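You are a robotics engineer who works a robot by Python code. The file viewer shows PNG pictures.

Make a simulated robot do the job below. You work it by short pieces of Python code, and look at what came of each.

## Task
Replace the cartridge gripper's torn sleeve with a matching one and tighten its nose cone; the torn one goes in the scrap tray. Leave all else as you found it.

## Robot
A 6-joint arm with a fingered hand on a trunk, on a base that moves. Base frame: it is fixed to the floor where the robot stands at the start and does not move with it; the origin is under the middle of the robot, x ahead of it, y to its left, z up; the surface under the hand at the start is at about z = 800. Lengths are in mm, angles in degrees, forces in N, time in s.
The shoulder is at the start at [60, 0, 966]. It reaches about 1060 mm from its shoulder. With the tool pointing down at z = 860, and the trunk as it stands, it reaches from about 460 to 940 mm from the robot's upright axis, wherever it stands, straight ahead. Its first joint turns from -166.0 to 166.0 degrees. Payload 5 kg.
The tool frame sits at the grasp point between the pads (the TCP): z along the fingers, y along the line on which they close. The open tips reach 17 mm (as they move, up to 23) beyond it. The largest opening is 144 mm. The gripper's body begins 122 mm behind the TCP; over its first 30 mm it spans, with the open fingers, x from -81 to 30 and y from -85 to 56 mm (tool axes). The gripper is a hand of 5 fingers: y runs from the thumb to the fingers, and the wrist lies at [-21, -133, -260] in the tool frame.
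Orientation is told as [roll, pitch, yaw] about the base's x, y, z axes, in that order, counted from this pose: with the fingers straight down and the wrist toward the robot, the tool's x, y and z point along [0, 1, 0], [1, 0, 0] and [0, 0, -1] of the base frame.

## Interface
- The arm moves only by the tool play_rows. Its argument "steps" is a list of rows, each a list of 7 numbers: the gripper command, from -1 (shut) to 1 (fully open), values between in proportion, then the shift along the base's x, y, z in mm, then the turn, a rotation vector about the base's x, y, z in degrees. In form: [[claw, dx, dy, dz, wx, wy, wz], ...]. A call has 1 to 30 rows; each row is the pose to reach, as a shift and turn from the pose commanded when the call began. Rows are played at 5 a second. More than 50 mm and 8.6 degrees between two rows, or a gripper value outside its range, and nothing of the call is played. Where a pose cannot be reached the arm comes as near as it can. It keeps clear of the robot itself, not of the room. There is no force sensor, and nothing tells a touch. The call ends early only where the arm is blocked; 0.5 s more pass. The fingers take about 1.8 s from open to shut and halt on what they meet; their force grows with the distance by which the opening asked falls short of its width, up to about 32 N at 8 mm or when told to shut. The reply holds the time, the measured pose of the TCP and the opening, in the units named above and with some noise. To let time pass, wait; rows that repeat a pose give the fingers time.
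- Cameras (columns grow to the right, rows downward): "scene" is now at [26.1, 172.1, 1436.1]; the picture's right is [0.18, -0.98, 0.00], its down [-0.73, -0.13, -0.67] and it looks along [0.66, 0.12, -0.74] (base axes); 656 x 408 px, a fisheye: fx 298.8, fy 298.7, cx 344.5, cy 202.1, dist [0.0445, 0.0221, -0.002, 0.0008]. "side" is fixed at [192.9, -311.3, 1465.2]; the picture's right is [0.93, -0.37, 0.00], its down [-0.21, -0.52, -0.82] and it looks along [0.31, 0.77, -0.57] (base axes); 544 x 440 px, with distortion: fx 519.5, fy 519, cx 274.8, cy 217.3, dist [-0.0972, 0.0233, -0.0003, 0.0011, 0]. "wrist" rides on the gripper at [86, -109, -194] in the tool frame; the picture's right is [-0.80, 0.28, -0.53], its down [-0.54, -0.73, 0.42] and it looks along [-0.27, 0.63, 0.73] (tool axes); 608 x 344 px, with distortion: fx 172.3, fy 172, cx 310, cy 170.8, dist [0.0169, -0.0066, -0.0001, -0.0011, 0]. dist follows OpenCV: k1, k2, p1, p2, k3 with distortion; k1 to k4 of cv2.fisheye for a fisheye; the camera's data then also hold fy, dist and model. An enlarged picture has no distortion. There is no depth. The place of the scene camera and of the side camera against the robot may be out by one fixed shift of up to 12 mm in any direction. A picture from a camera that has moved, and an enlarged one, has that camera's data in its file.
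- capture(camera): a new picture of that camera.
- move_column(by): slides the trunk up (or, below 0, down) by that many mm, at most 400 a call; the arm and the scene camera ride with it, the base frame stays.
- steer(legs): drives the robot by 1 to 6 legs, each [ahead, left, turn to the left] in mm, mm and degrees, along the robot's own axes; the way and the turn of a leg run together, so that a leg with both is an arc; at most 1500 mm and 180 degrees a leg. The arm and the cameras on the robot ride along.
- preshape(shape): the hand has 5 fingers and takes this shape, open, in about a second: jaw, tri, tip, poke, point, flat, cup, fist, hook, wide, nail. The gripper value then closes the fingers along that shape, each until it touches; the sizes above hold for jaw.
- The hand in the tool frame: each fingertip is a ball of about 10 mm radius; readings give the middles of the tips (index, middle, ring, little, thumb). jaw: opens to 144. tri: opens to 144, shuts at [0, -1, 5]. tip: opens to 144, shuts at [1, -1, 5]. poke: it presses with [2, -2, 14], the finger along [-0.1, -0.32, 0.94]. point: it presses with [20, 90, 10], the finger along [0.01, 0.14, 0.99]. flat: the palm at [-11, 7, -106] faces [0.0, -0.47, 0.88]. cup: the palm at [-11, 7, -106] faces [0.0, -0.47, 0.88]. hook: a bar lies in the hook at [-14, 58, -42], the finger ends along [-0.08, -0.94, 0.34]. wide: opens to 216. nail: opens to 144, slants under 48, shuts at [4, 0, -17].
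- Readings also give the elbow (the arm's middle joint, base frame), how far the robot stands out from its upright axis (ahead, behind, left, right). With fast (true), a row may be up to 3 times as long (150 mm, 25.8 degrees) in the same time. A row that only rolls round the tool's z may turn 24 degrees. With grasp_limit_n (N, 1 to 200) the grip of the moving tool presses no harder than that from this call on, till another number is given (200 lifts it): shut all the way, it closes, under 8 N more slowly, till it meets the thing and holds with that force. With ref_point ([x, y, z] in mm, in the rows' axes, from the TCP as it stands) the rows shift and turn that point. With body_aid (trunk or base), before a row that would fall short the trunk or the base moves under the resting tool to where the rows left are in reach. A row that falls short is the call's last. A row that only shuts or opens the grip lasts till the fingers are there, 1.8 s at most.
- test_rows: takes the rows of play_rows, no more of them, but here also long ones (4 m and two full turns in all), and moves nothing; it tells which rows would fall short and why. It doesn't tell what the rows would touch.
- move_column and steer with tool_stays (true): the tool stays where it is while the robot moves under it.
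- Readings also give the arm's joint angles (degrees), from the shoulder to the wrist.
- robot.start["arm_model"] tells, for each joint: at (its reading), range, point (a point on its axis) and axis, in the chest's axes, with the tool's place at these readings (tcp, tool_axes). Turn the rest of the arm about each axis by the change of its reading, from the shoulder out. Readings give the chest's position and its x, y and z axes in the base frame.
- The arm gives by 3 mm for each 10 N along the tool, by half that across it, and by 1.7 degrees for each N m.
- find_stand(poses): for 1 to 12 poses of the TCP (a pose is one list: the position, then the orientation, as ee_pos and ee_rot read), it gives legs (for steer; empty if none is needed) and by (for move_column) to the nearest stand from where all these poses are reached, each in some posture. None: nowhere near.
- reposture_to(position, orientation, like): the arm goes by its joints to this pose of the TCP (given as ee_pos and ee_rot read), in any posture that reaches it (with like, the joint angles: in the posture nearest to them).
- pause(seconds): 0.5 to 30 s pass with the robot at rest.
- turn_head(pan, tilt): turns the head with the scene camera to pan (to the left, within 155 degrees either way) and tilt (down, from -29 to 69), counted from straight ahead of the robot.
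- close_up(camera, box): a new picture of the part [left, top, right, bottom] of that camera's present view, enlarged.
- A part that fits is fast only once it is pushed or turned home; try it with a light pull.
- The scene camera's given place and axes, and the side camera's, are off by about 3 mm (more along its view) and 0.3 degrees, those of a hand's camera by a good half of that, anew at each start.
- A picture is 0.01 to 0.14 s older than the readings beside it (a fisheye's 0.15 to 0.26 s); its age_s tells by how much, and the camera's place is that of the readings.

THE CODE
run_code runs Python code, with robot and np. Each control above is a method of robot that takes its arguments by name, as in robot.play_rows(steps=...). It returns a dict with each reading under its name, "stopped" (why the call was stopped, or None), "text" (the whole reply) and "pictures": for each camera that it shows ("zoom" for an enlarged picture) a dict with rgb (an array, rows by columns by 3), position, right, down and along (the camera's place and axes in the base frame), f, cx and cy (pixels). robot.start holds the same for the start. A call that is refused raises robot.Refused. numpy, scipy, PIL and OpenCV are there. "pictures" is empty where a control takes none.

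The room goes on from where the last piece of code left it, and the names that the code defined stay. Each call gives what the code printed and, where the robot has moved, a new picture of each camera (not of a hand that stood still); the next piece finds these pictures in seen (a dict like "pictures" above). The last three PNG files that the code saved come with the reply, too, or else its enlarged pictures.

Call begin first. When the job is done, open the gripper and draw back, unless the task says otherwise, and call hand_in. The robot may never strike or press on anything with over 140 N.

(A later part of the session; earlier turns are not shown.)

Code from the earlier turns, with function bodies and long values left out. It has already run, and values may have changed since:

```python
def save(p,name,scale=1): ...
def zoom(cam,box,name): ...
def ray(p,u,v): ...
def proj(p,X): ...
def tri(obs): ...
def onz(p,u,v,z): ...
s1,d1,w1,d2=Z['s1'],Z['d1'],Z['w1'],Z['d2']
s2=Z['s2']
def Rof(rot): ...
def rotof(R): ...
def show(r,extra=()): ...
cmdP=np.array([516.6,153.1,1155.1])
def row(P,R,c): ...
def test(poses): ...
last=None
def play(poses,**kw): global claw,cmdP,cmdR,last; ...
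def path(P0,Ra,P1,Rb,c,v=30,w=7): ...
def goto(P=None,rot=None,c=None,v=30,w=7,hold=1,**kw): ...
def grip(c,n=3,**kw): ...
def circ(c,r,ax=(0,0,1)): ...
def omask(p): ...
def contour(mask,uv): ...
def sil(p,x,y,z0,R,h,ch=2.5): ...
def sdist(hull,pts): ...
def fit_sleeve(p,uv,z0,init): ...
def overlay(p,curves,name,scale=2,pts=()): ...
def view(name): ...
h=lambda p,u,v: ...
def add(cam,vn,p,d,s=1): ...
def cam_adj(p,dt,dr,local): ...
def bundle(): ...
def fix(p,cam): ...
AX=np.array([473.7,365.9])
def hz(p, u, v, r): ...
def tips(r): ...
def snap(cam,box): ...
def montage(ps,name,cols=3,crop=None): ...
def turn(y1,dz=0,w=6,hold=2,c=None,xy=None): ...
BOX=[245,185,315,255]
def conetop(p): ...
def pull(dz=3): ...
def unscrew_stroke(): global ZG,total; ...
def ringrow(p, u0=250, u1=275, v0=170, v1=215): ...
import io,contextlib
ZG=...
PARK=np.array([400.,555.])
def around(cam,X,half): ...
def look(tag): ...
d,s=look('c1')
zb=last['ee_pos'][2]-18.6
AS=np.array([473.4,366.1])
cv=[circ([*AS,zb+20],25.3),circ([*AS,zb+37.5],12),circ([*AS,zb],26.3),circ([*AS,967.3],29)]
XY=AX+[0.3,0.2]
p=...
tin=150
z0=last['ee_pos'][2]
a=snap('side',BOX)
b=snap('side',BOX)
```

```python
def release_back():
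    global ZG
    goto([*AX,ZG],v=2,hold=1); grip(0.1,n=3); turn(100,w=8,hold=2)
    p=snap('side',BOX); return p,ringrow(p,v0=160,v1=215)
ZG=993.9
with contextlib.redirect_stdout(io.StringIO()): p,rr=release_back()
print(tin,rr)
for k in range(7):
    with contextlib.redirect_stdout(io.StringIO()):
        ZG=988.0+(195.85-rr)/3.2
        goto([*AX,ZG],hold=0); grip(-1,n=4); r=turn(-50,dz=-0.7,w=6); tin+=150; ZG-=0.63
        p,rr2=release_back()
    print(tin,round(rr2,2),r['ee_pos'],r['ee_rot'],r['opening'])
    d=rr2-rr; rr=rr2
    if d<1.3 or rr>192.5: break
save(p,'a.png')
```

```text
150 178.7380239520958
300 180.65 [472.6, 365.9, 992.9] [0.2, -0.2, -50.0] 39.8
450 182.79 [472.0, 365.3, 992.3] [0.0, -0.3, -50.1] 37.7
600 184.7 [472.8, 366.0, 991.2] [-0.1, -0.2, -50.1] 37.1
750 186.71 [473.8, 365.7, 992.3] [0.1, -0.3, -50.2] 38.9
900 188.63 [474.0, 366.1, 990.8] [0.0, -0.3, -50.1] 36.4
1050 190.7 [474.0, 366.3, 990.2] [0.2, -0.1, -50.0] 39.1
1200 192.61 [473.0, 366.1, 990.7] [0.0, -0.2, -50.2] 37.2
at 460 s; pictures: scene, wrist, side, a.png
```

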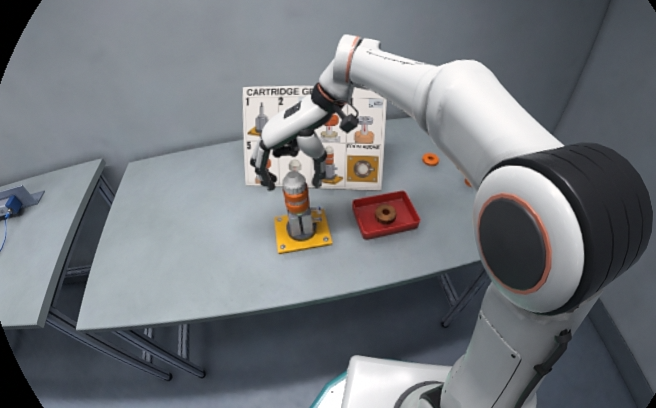

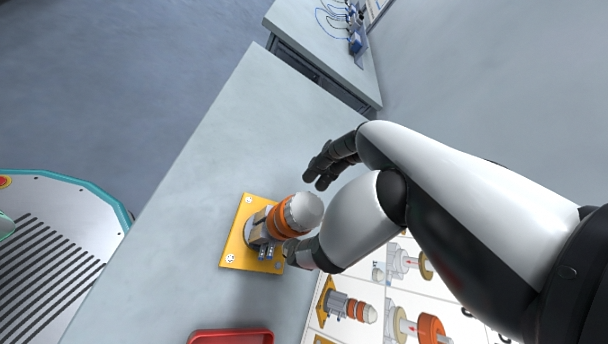

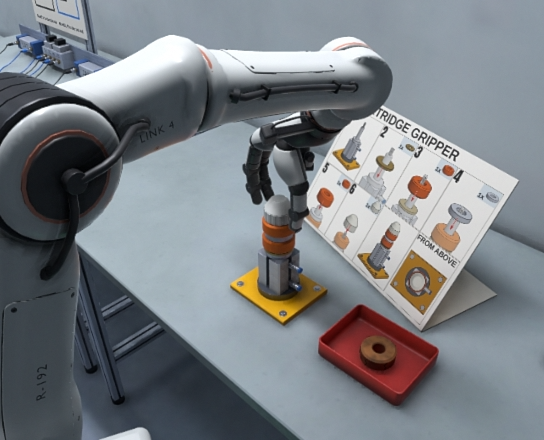

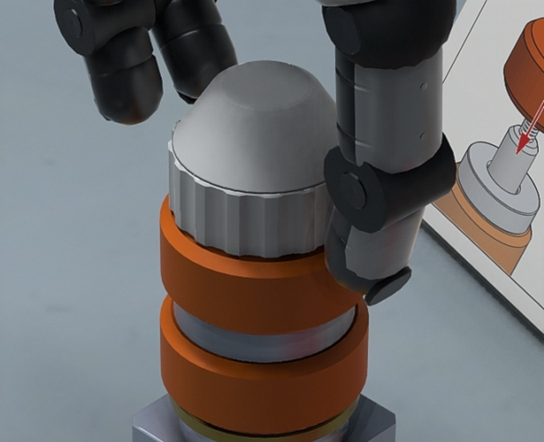

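```python
with contextlib.redirect_stdout(io.StringIO()):
    ZG=988.0+(195.85-rr)/3.2
    goto([*AX,ZG],hold=0); grip(-1,n=4); r=turn(-50,dz=-0.7,w=6); tin+=150; ZG-=0.63
    p,rr=release_back()
print(tin,rr,r['ee_rot'])
ZG=988.0; goto([*AX,ZG],hold=0); grip(-1,n=4)
W=[snap('wrist',[265,180,340,240])]
for y in (60,40,30,20,15,10,5,0):
    r=turn(y,dz=-0.04,w=3); W.append(snap('wrist',[265,180,340,240]))
    print('   cmd',y,'lag',round(r['ee_rot'][2]-y,2),r['fingertips'][0],r['fingertips'][1],r['fingertips'][4])
    if r['ee_rot'][2]-y>2.5: break
montage(W,'mw.png',3,crop=(100,0,520,346))
```

```text
1350 194.62540064102564 [0.4, -0.2, -50.1]
t 475.9 pos [473.1, 366.2, 988.4] rot [-0.1, -0.1, 100.0] open 79.5 stopped None
t 478.4 pos [472.9, 366.2, 988.0] rot [-0.1, 0.0, 100.1] open 41.2 stopped None
   fingertips [[13.6, 30.1, 5.4], [-13.2, 30.4, 5.0], [-35.1, -8.9, -89.1], [-51.1, -9.4, -97.1], [0.1, -33.2, 4.7]]
t 481.8 pos [472.7, 366.3, 988.0] rot [-0.1, 0.1, 59.9] open 40.1 stopped None
   cmd 60 lag -0.1 [13.6, 30.1, 5.4] [-13.2, 30.4, 5.0] [-1.1, -32.5, 4.3]
t 483.7 pos [472.7, 365.8, 988.0] rot [-0.2, -0.1, 40.1] open 39.9 stopped None
   cmd 40 lag 0.1 [13.6, 30.1, 5.4] [-13.2, 30.4, 5.0] [0.1, -32.1, 4.3]
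t 485.0 pos [472.6, 366.1, 987.9] rot [-0.1, 0.0, 30.1] open 39.9 stopped None
   cmd 30 lag 0.1 [13.6, 30.1, 5.4] [-13.2, 30.4, 5.0] [0.1, -32.1, 4.3]
t 486.3 pos [472.9, 367.0, 988.1] rot [-0.1, -0.1, 20.2] open 39.6 stopped None
   cmd 20 lag 0.2 [12.2, 31.2, 6.4] [-13.2, 30.4, 5.0] [0.1, -32.1, 4.3]
t 487.2 pos [473.2, 366.9, 988.1] rot [-0.2, -0.3, 15.1] open 39.4 stopped None
   cmd 15 lag 0.1 [12.1, 29.9, 6.7] [-13.0, 30.7, 5.1] [0.1, -32.1, 4.3]
t 488.1 pos [473.2, 366.9, 988.1] rot [-0.2, -0.2, 10.1] open 39.3 stopped None
   cmd 10 lag 0.1 [12.1, 29.9, 6.7] [-13.0, 30.7, 5.1] [0.1, -32.1, 4.3]
t 489.0 pos [473.2, 367.2, 988.1] rot [-0.2, -0.3, 5.2] open 39.3 stopped None
   cmd 5 lag 0.2 [12.1, 29.9, 6.7] [-13.0, 30.7, 5.1] [0.1, -32.1, 4.3]
t 489.9 pos [473.2, 367.2, 988.1] rot [-0.1, 0.0, 0.1] open 39.1 stopped None
   cmd 0 lag 0.1 [12.1, 29.9, 6.7] [-13.0, 30.7, 5.1] [0.1, -32.1, 4.3]
at 490 s; pictures: scene, wrist, side, mw.png
```

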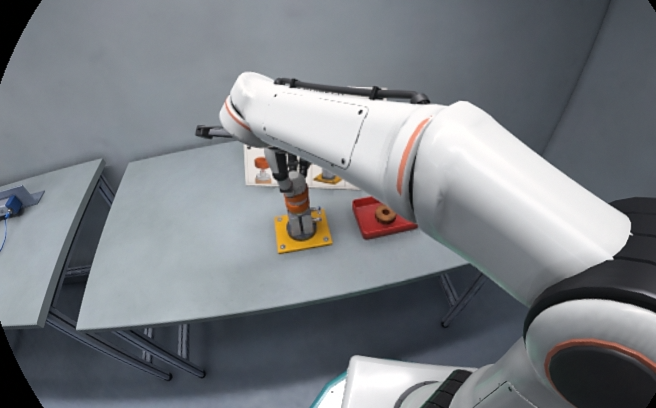

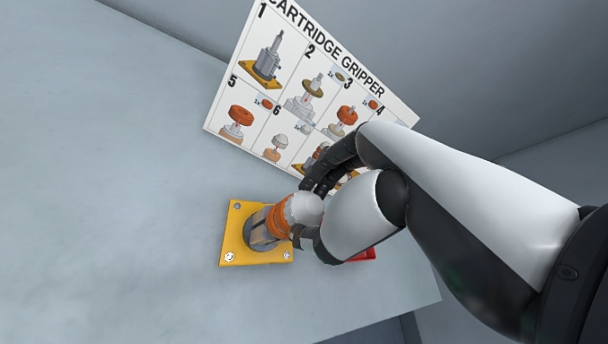

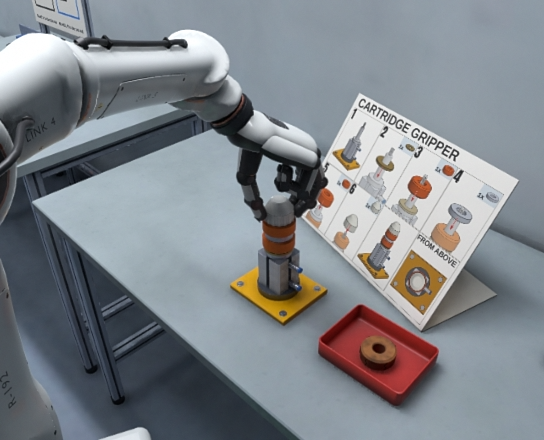

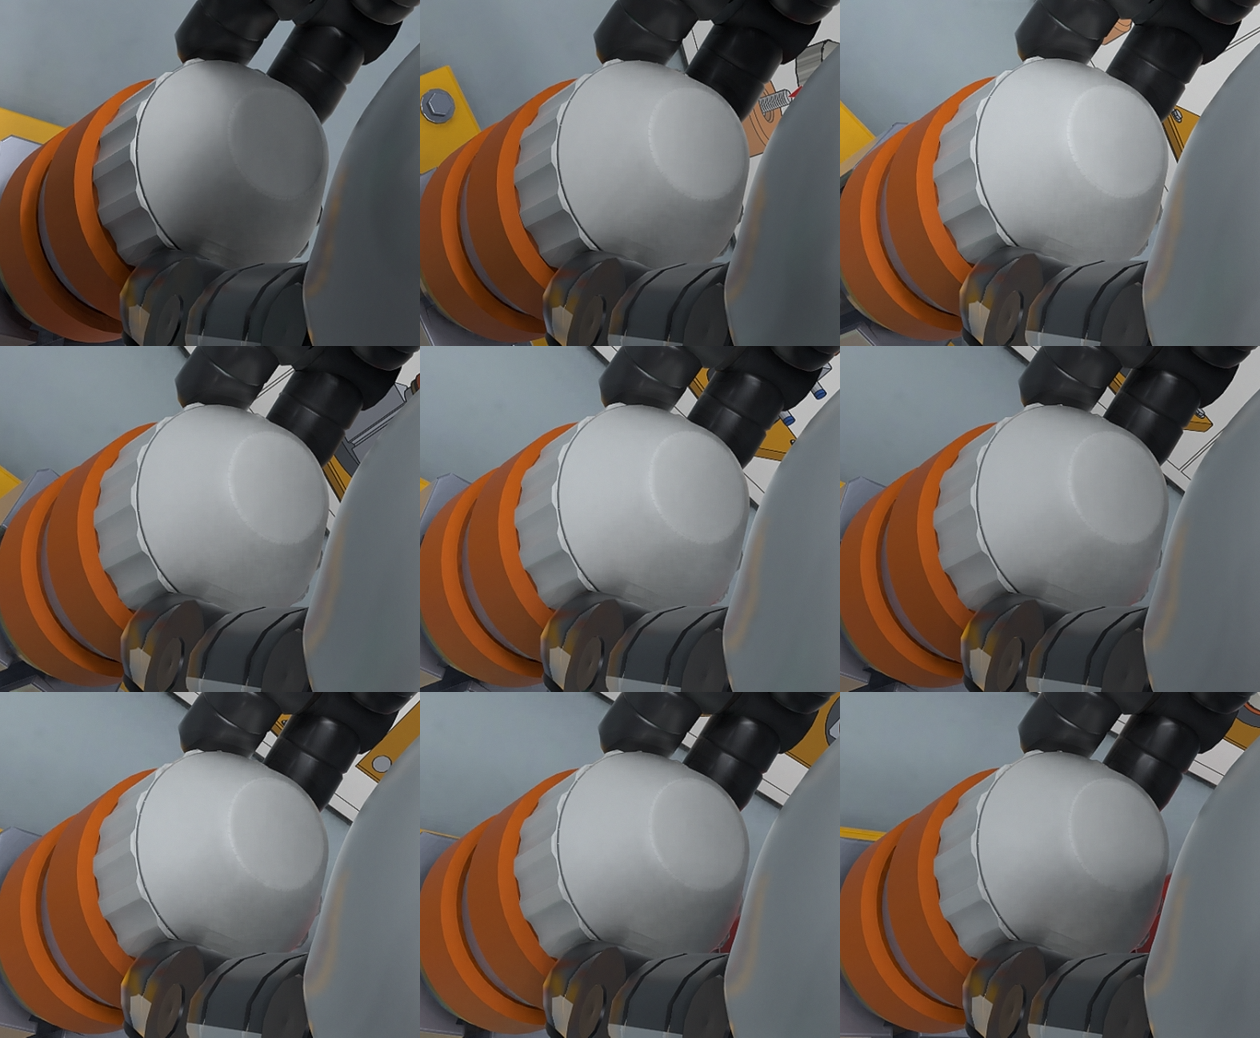

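```python
W=[];S=[]
for y in range(-5,-46,-5):
    r=turn(y,dz=-0.02,w=2.5); W.append(snap('wrist',[265,180,340,240])); S.append(snap('side',BOX))
    print('   cmd',y,'lag',round(r['ee_rot'][2]-y,2),r['fingertips'][0],r['fingertips'][1],r['fingertips'][4],round(ringrow(S[-1],v0=180,v1=215),2))
    if r['ee_rot'][2]-y>1.5: break
montage(W,'mw.png',3,crop=(100,0,520,346)); montage(S,'ms.png',3,crop=(110,80,430,330))
```

```text
t 490.8 pos [473.3, 367.2, 988.1] rot [-0.1, -0.3, -4.6] open 39.1 stopped None
   cmd -5 lag 0.4 [12.1, 29.9, 6.7] [-13.0, 30.7, 5.1] [0.1, -32.1, 4.3] 195.9
t 491.7 pos [473.3, 367.3, 988.2] rot [-0.1, -0.3, -9.6] open 39.1 stopped None
   cmd -10 lag 0.4 [12.1, 29.9, 6.7] [-13.0, 30.7, 5.1] [-1.4, -32.1, 5.0] 195.91
t 492.8 pos [473.4, 367.2, 988.1] rot [-0.2, -0.2, -14.6] open 39.1 stopped None
   cmd -15 lag 0.4 [12.1, 29.9, 6.7] [-13.0, 30.7, 5.1] [-0.4, -31.8, 4.0] 196.0
t 494.0 pos [473.4, 367.3, 988.0] rot [0.0, 0.1, -19.7] open 39.1 stopped None
   cmd -20 lag 0.3 [12.1, 29.9, 6.7] [-13.0, 30.7, 5.1] [-0.4, -31.8, 4.0] 196.34
t 495.0 pos [473.4, 367.2, 988.0] rot [-0.1, -0.3, -24.3] open 39.1 stopped None
   cmd -25 lag 0.7 [12.1, 29.9, 6.7] [-13.0, 30.7, 5.1] [-0.4, -31.8, 4.0] 196.36
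t 495.9 pos [473.4, 367.2, 988.0] rot [-0.3, -0.3, -29.5] open 39.1 stopped None
   cmd -30 lag 0.5 [12.1, 29.9, 6.7] [-13.0, 30.7, 5.1] [-0.4, -31.8, 4.0] 196.89
t 497.0 pos [473.5, 366.3, 988.4] rot [-0.1, 0.0, -34.4] open 39.1 stopped None
   cmd -35 lag 0.6 [12.1, 29.9, 6.7] [-13.0, 30.7, 5.1] [-0.4, -31.8, 4.0] 196.66
t 497.9 pos [473.5, 366.2, 988.5] rot [-0.1, -0.1, -39.4] open 39.1 stopped None
   cmd -40 lag 0.6 [12.1, 29.9, 6.7] [-13.0, 30.7, 5.1] [0.1, -33.3, 3.8] 196.53
t 498.8 pos [473.6, 366.4, 988.3] rot [0.1, -0.3, -44.1] open 39.4 stopped None
   cmd -45 lag 0.9 [12.1, 29.9, 6.7] [-13.0, 30.7, 5.1] [-0.7, -32.1, 4.3] 196.98
at 499 s; pictures: scene, wrist, side, mw.png, ms.png
```

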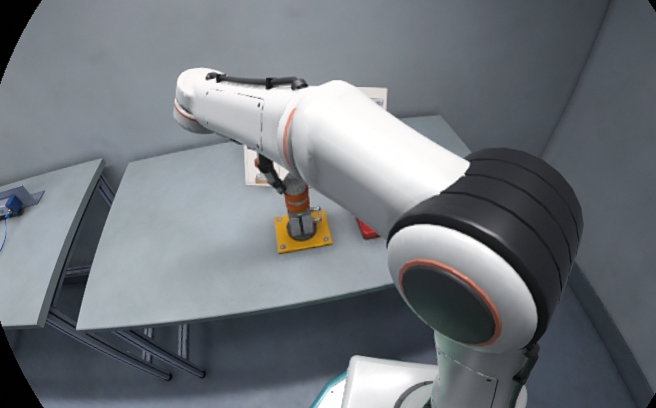

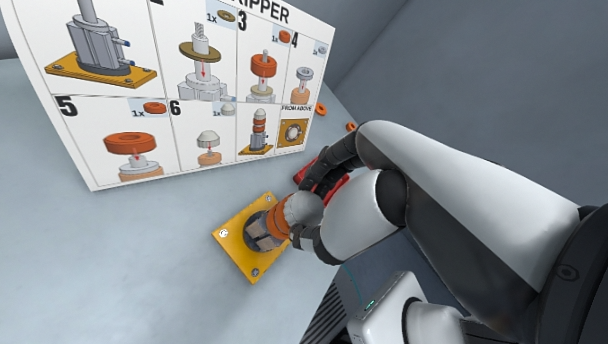

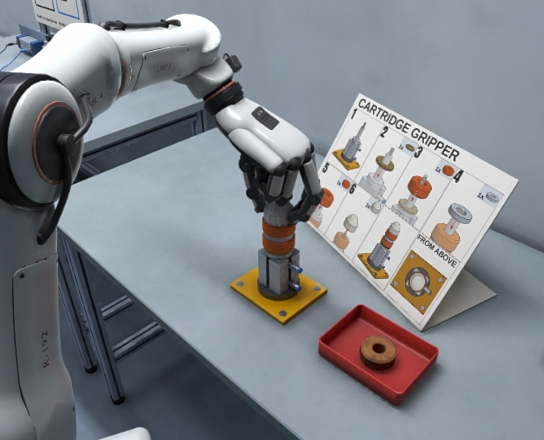

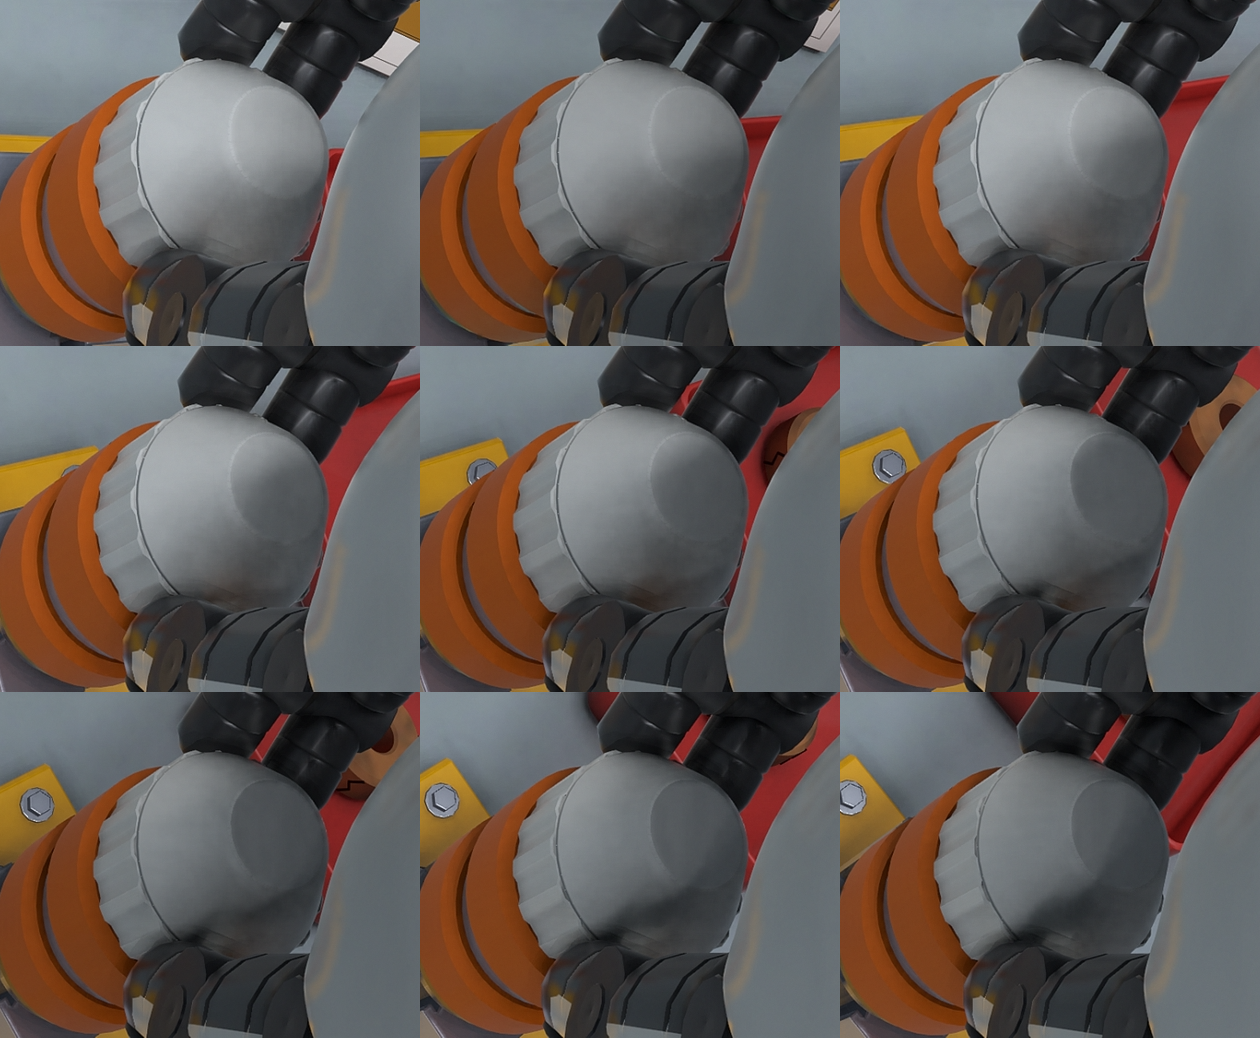

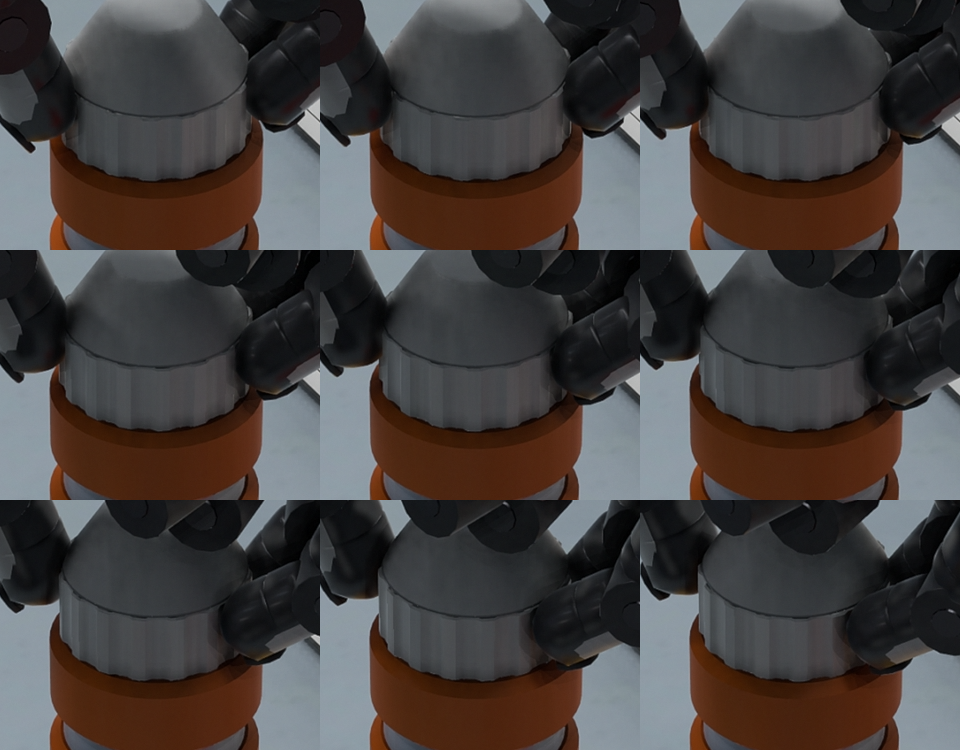

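```python
S=[snap('side',BOX)]
goto([*AX,988],hold=0); grip(0.1,n=3); S.append(snap('side',BOX))
turn(30,w=8,hold=2); S.append(snap('side',BOX)); print([round(ringrow(s,v0=180,v1=215),2) for s in S])
montage(S,'a.png',3,crop=(110,80,430,330))
r=grip(-1,n=4); y0=r['ee_rot'][2]
W=[snap('wrist',[265,180,340,240])];S=[snap('side',BOX)]
for y in range(26,-3,-4):
    r=turn(y,dz=-0.015,w=2); W.append(snap('wrist',[265,180,340,240])); S.append(snap('side',BOX))
    print('   cmd',y,'lag',round(r['ee_rot'][2]-y,2),r['fingertips'][0],r['fingertips'][1],r['fingertips'][4],round(ringrow(S[-1],v0=180,v1=215),2))
    if r['ee_rot'][2]-y>1.5: break
montage(W,'mw.png',3,crop=(100,0,520,346)); montage(S,'ms.png',3,crop=(110,80,430,330))
```

```text
t 499.8 pos [473.5, 366.3, 988.5] rot [0.1, -0.3, -44.1] open 39.1 stopped None
t 502.4 pos [472.9, 368.4, 989.4] rot [0.0, -0.2, -44.8] open 79.2 stopped None
   fingertips [[12.1, 49.2, 5.8], [-11.9, 49.5, 6.4], [-34.6, -9.9, -78.2], [-52.6, -12.2, -87.6], [-1.1, -51.6, 4.3]]
t 505.0 pos [471.2, 367.4, 988.7] rot [-0.1, 0.4, 29.9] open 79.2 stopped None
[np.float64(196.96), np.float64(196.93), np.float64(196.06)]
t 507.6 pos [471.4, 367.8, 988.4] rot [0.0, 0.3, 29.8] open 39.8 stopped None
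   fingertips [[12.0, 28.6, 5.9], [-12.6, 31.2, 5.6], [-34.6, -8.9, -89.5], [-52.2, -9.3, -97.3], [0.3, -32.9, 3.8]]
t 508.7 pos [472.4, 367.8, 988.9] rot [-0.1, 0.1, 26.3] open 39.1 stopped None
   cmd 26 lag 0.3 [12.0, 28.6, 5.9] [-12.6, 31.2, 5.6] [-1.4, -33.0, 4.2] 196.32
t 509.7 pos [471.0, 368.5, 989.6] rot [0.0, 0.1, 22.8] open 38.2 stopped None
   cmd 22 lag 0.8 [13.1, 28.0, 6.2] [-11.6, 30.6, 6.1] [-2.3, -32.9, 3.8] 196.45
t 510.7 pos [472.5, 367.7, 988.7] rot [0.2, 0.0, 19.0] open 38.1 stopped None
   cmd 18 lag 1.0 [13.2, 29.1, 6.0] [-11.6, 30.6, 6.1] [-1.6, -32.6, 4.1] 196.5
t 511.6 pos [472.8, 367.6, 988.7] rot [0.2, 0.1, 15.0] open 38.1 stopped None
   cmd 14 lag 1.0 [13.2, 29.1, 6.0] [-13.1, 31.1, 6.2] [0.0, -33.5, 3.8] 196.61
t 512.5 pos [472.8, 367.8, 988.7] rot [0.3, -0.1, 11.2] open 38.1 stopped None
   cmd 10 lag 1.2 [13.2, 29.1, 6.0] [-13.1, 31.1, 6.2] [0.0, -33.5, 3.8] 196.39
t 513.4 pos [473.0, 367.7, 988.7] rot [0.0, -0.1, 7.1] open 37.8 stopped None
   cmd 6 lag 1.1 [13.2, 29.1, 6.0] [-13.1, 31.1, 6.2] [0.0, -33.5, 3.8] 196.76
t 514.5 pos [473.2, 368.0, 989.1] rot [0.0, 0.1, 3.3] open 38.3 stopped None
   cmd 2 lag 1.3 [13.2, 29.1, 6.0] [-13.1, 31.1, 6.2] [0.0, -33.5, 3.8] 197.14
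t 515.4 pos [473.1, 367.8, 989.0] rot [0.1, -0.2, -0.6] open 38.3 stopped None
   cmd -2 lag 1.4 [13.2, 29.1, 6.0] [-13.1, 31.1, 6.2] [0.0, -33.5, 3.8] 196.81
at 515 s; pictures: scene, wrist, side, a.png, mw.png, ms.png
```

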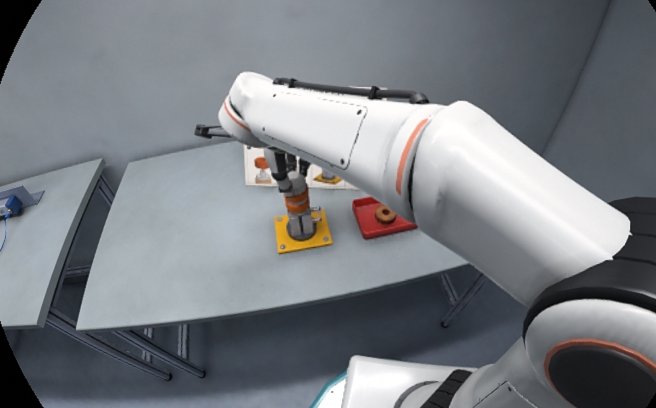

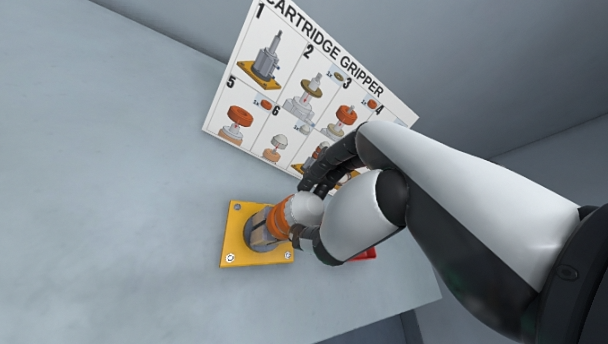

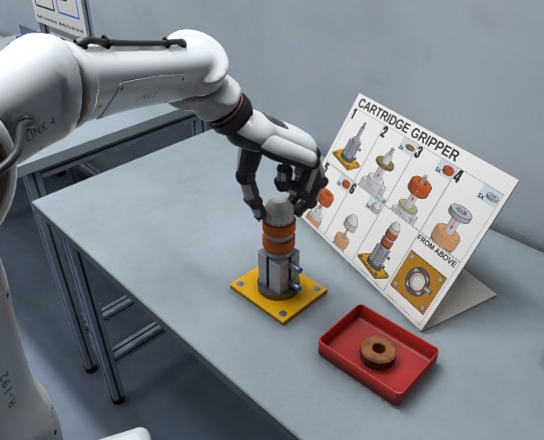

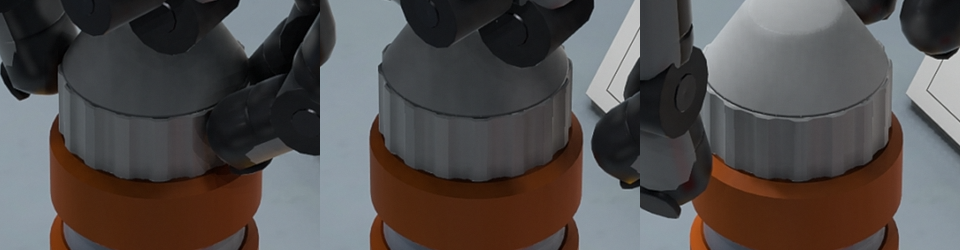

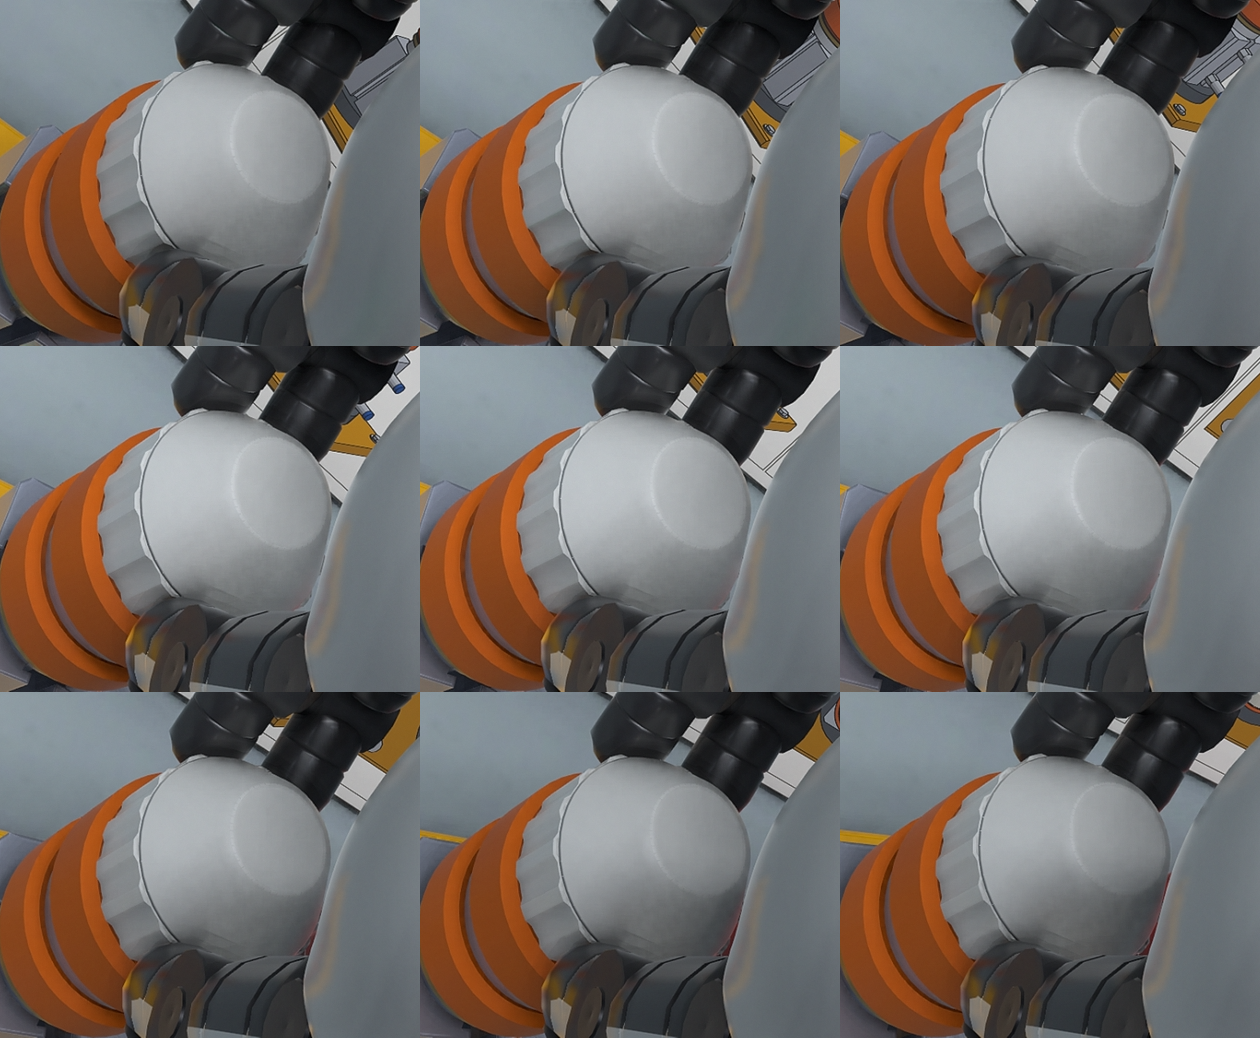

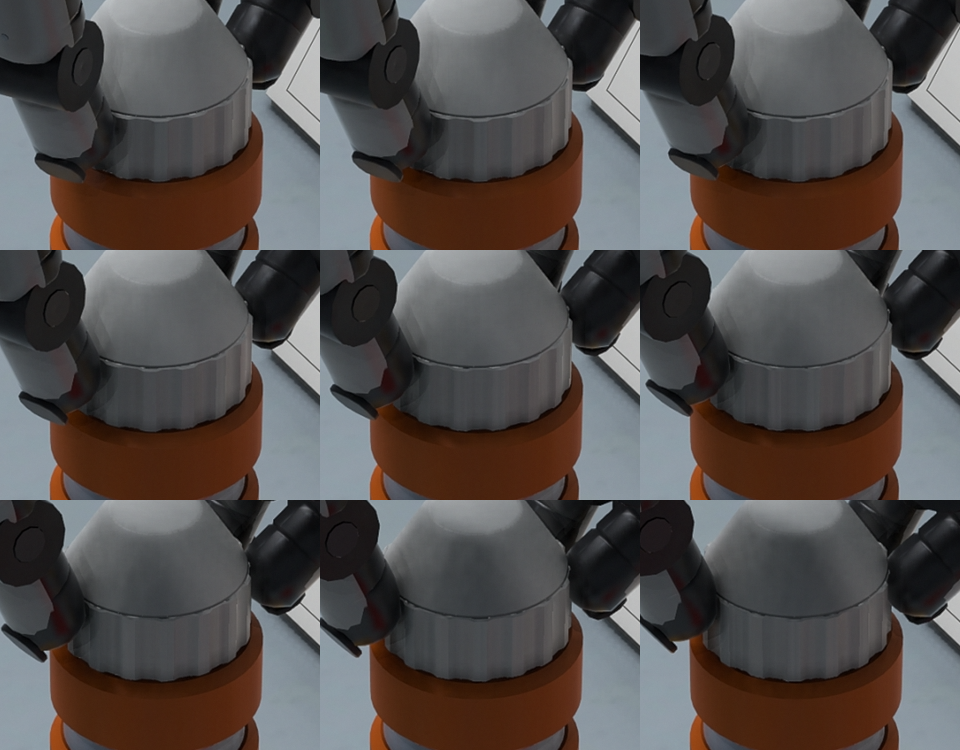

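```python
turn(-0.8,w=1,hold=1)
z0=last['ee_pos'][2]; a=snap('side',BOX); P=cmdP.copy()
goto([P[0],P[1],992],v=1.5,hold=2); b=snap('side',BOX); print('tcp rose',round(last['ee_pos'][2]-z0,2),ringrow(a,v0=180,v1=215),ringrow(b,v0=180,v1=215))
goto([P[0],P[1],988.5],v=2,hold=1); grip(0.3,n=3); goto([*AX,1100],v=12,hold=0)
goto([516.5,153.5,1155],rot=[0,0,0],c=1.0,v=25,hold=2)
r=robot.preshape(shape='jaw'); show(r)
a=snap('side',[235,188,325,278]); montage([d1,a],'a.png',2)
b=snap('scene',[255,160,350,260]); montage([s1,b],'b.png',2)
c=snap('scene',[410,140,510,230]); montage([s2,c],'c.png',2)
```

```text
t 516.1 pos [473.3, 367.6, 989.0] rot [0.0, -0.1, 0.2] open 38.3 stopped None
t 517.2 pos [473.3, 367.6, 989.4] rot [-0.2, 0.0, 0.1] open 38.1 stopped None
tcp rose 0.4 196.8187221396731 197.2950248756219
t 517.9 pos [473.0, 367.8, 988.5] rot [0.0, -0.1, 0.2] open 38.6 stopped None
t 519.9 pos [472.5, 365.9, 989.6] rot [0.0, 0.0, -1.0] open 93.2 stopped None
   fingertips [[11.9, 56.6, 5.6], [-12.2, 57.0, 5.6], [-35.1, -9.3, -78.9], [-51.4, -11.4, -88.3], [0.4, -58.3, 4.0]]
t 522.3 pos [472.3, 367.6, 1101.6] rot [0.0, -0.1, -1.0] open 93.2 stopped None
t 524.8 pos [513.4, 155.1, 1157.2] rot [0.0, -0.1, -0.3] open 135.9 stopped None
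t 525.7 pos [513.6, 155.2, 1156.9] rot [-0.1, -0.1, -0.2] open 137.8 stopped None
at 527 s; pictures: scene, wrist, side, a.png, b.png, c.png
```

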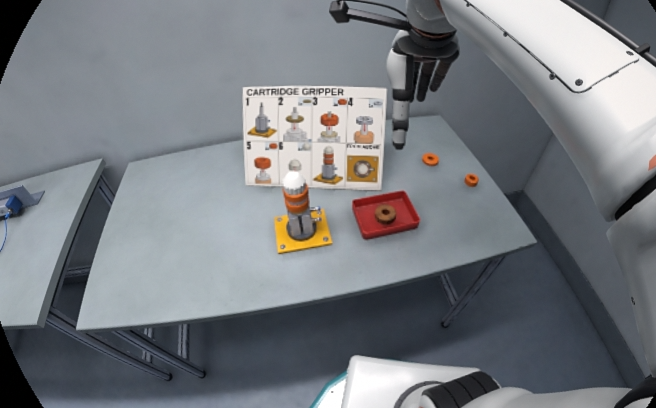

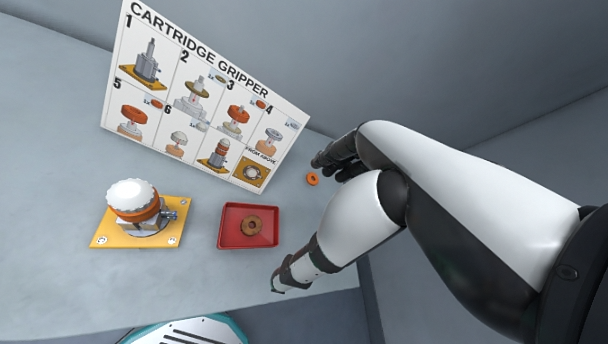

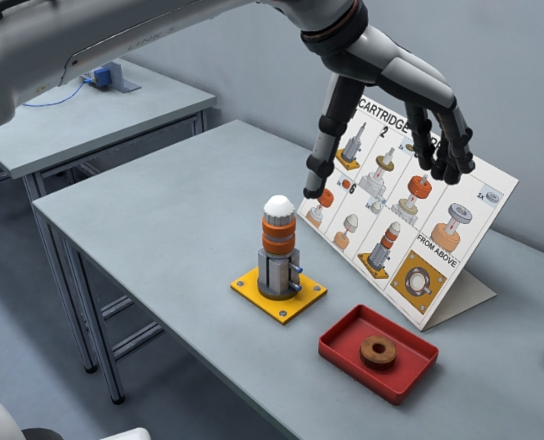

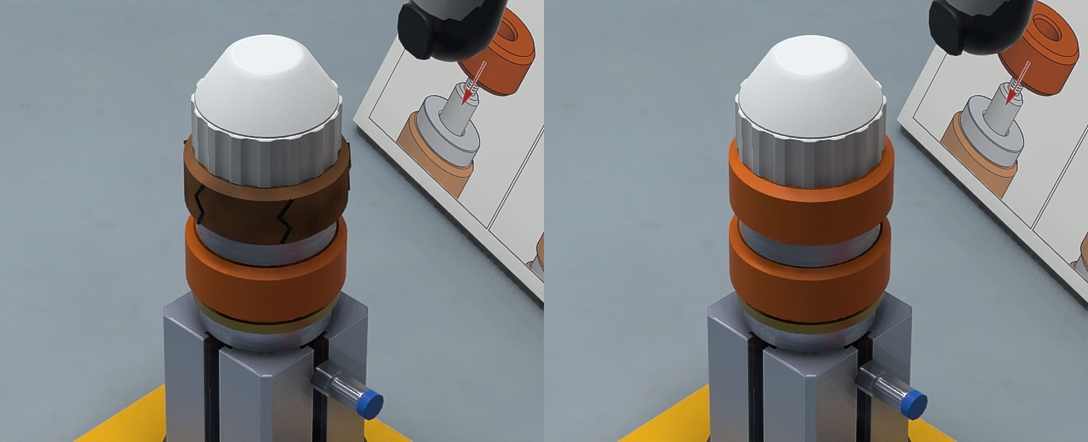

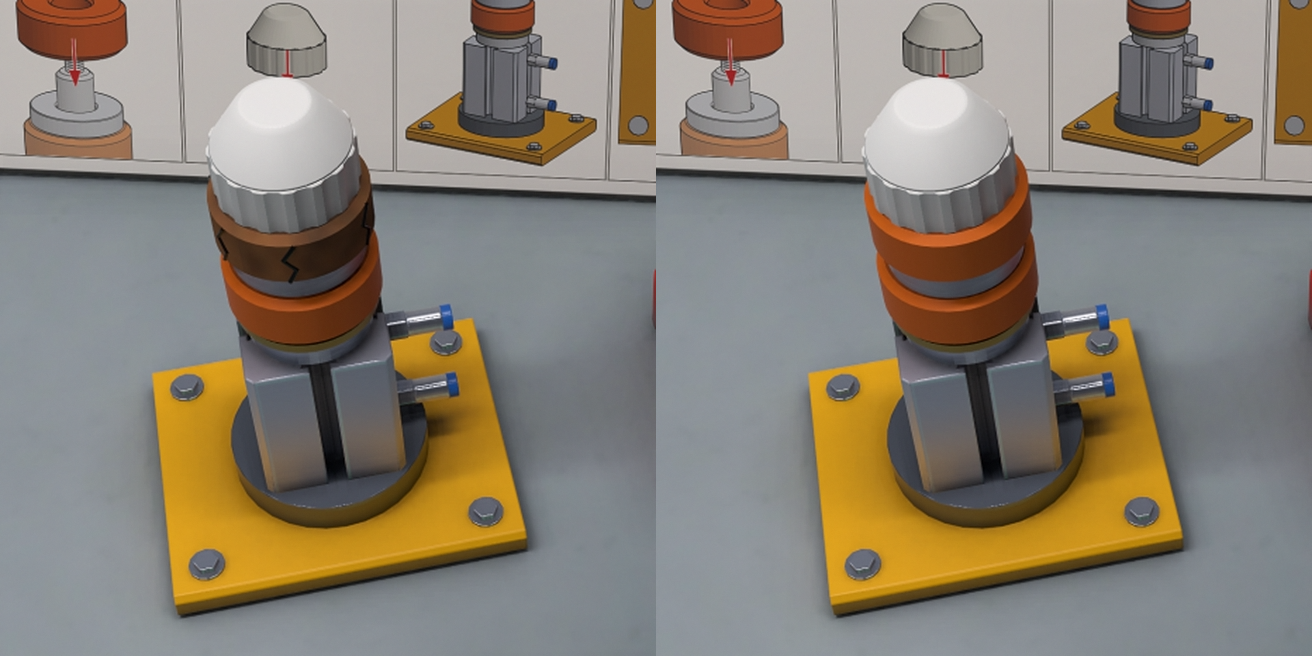

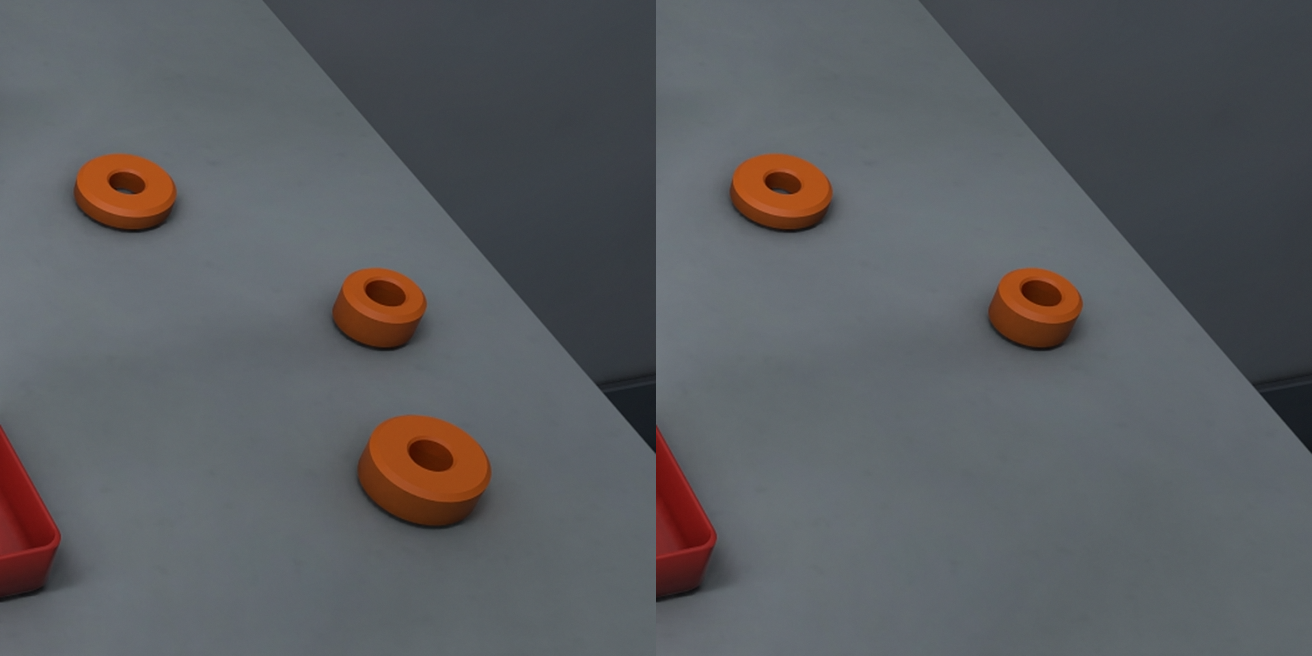

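Request:
hand_in()

```text
Handed in.
```

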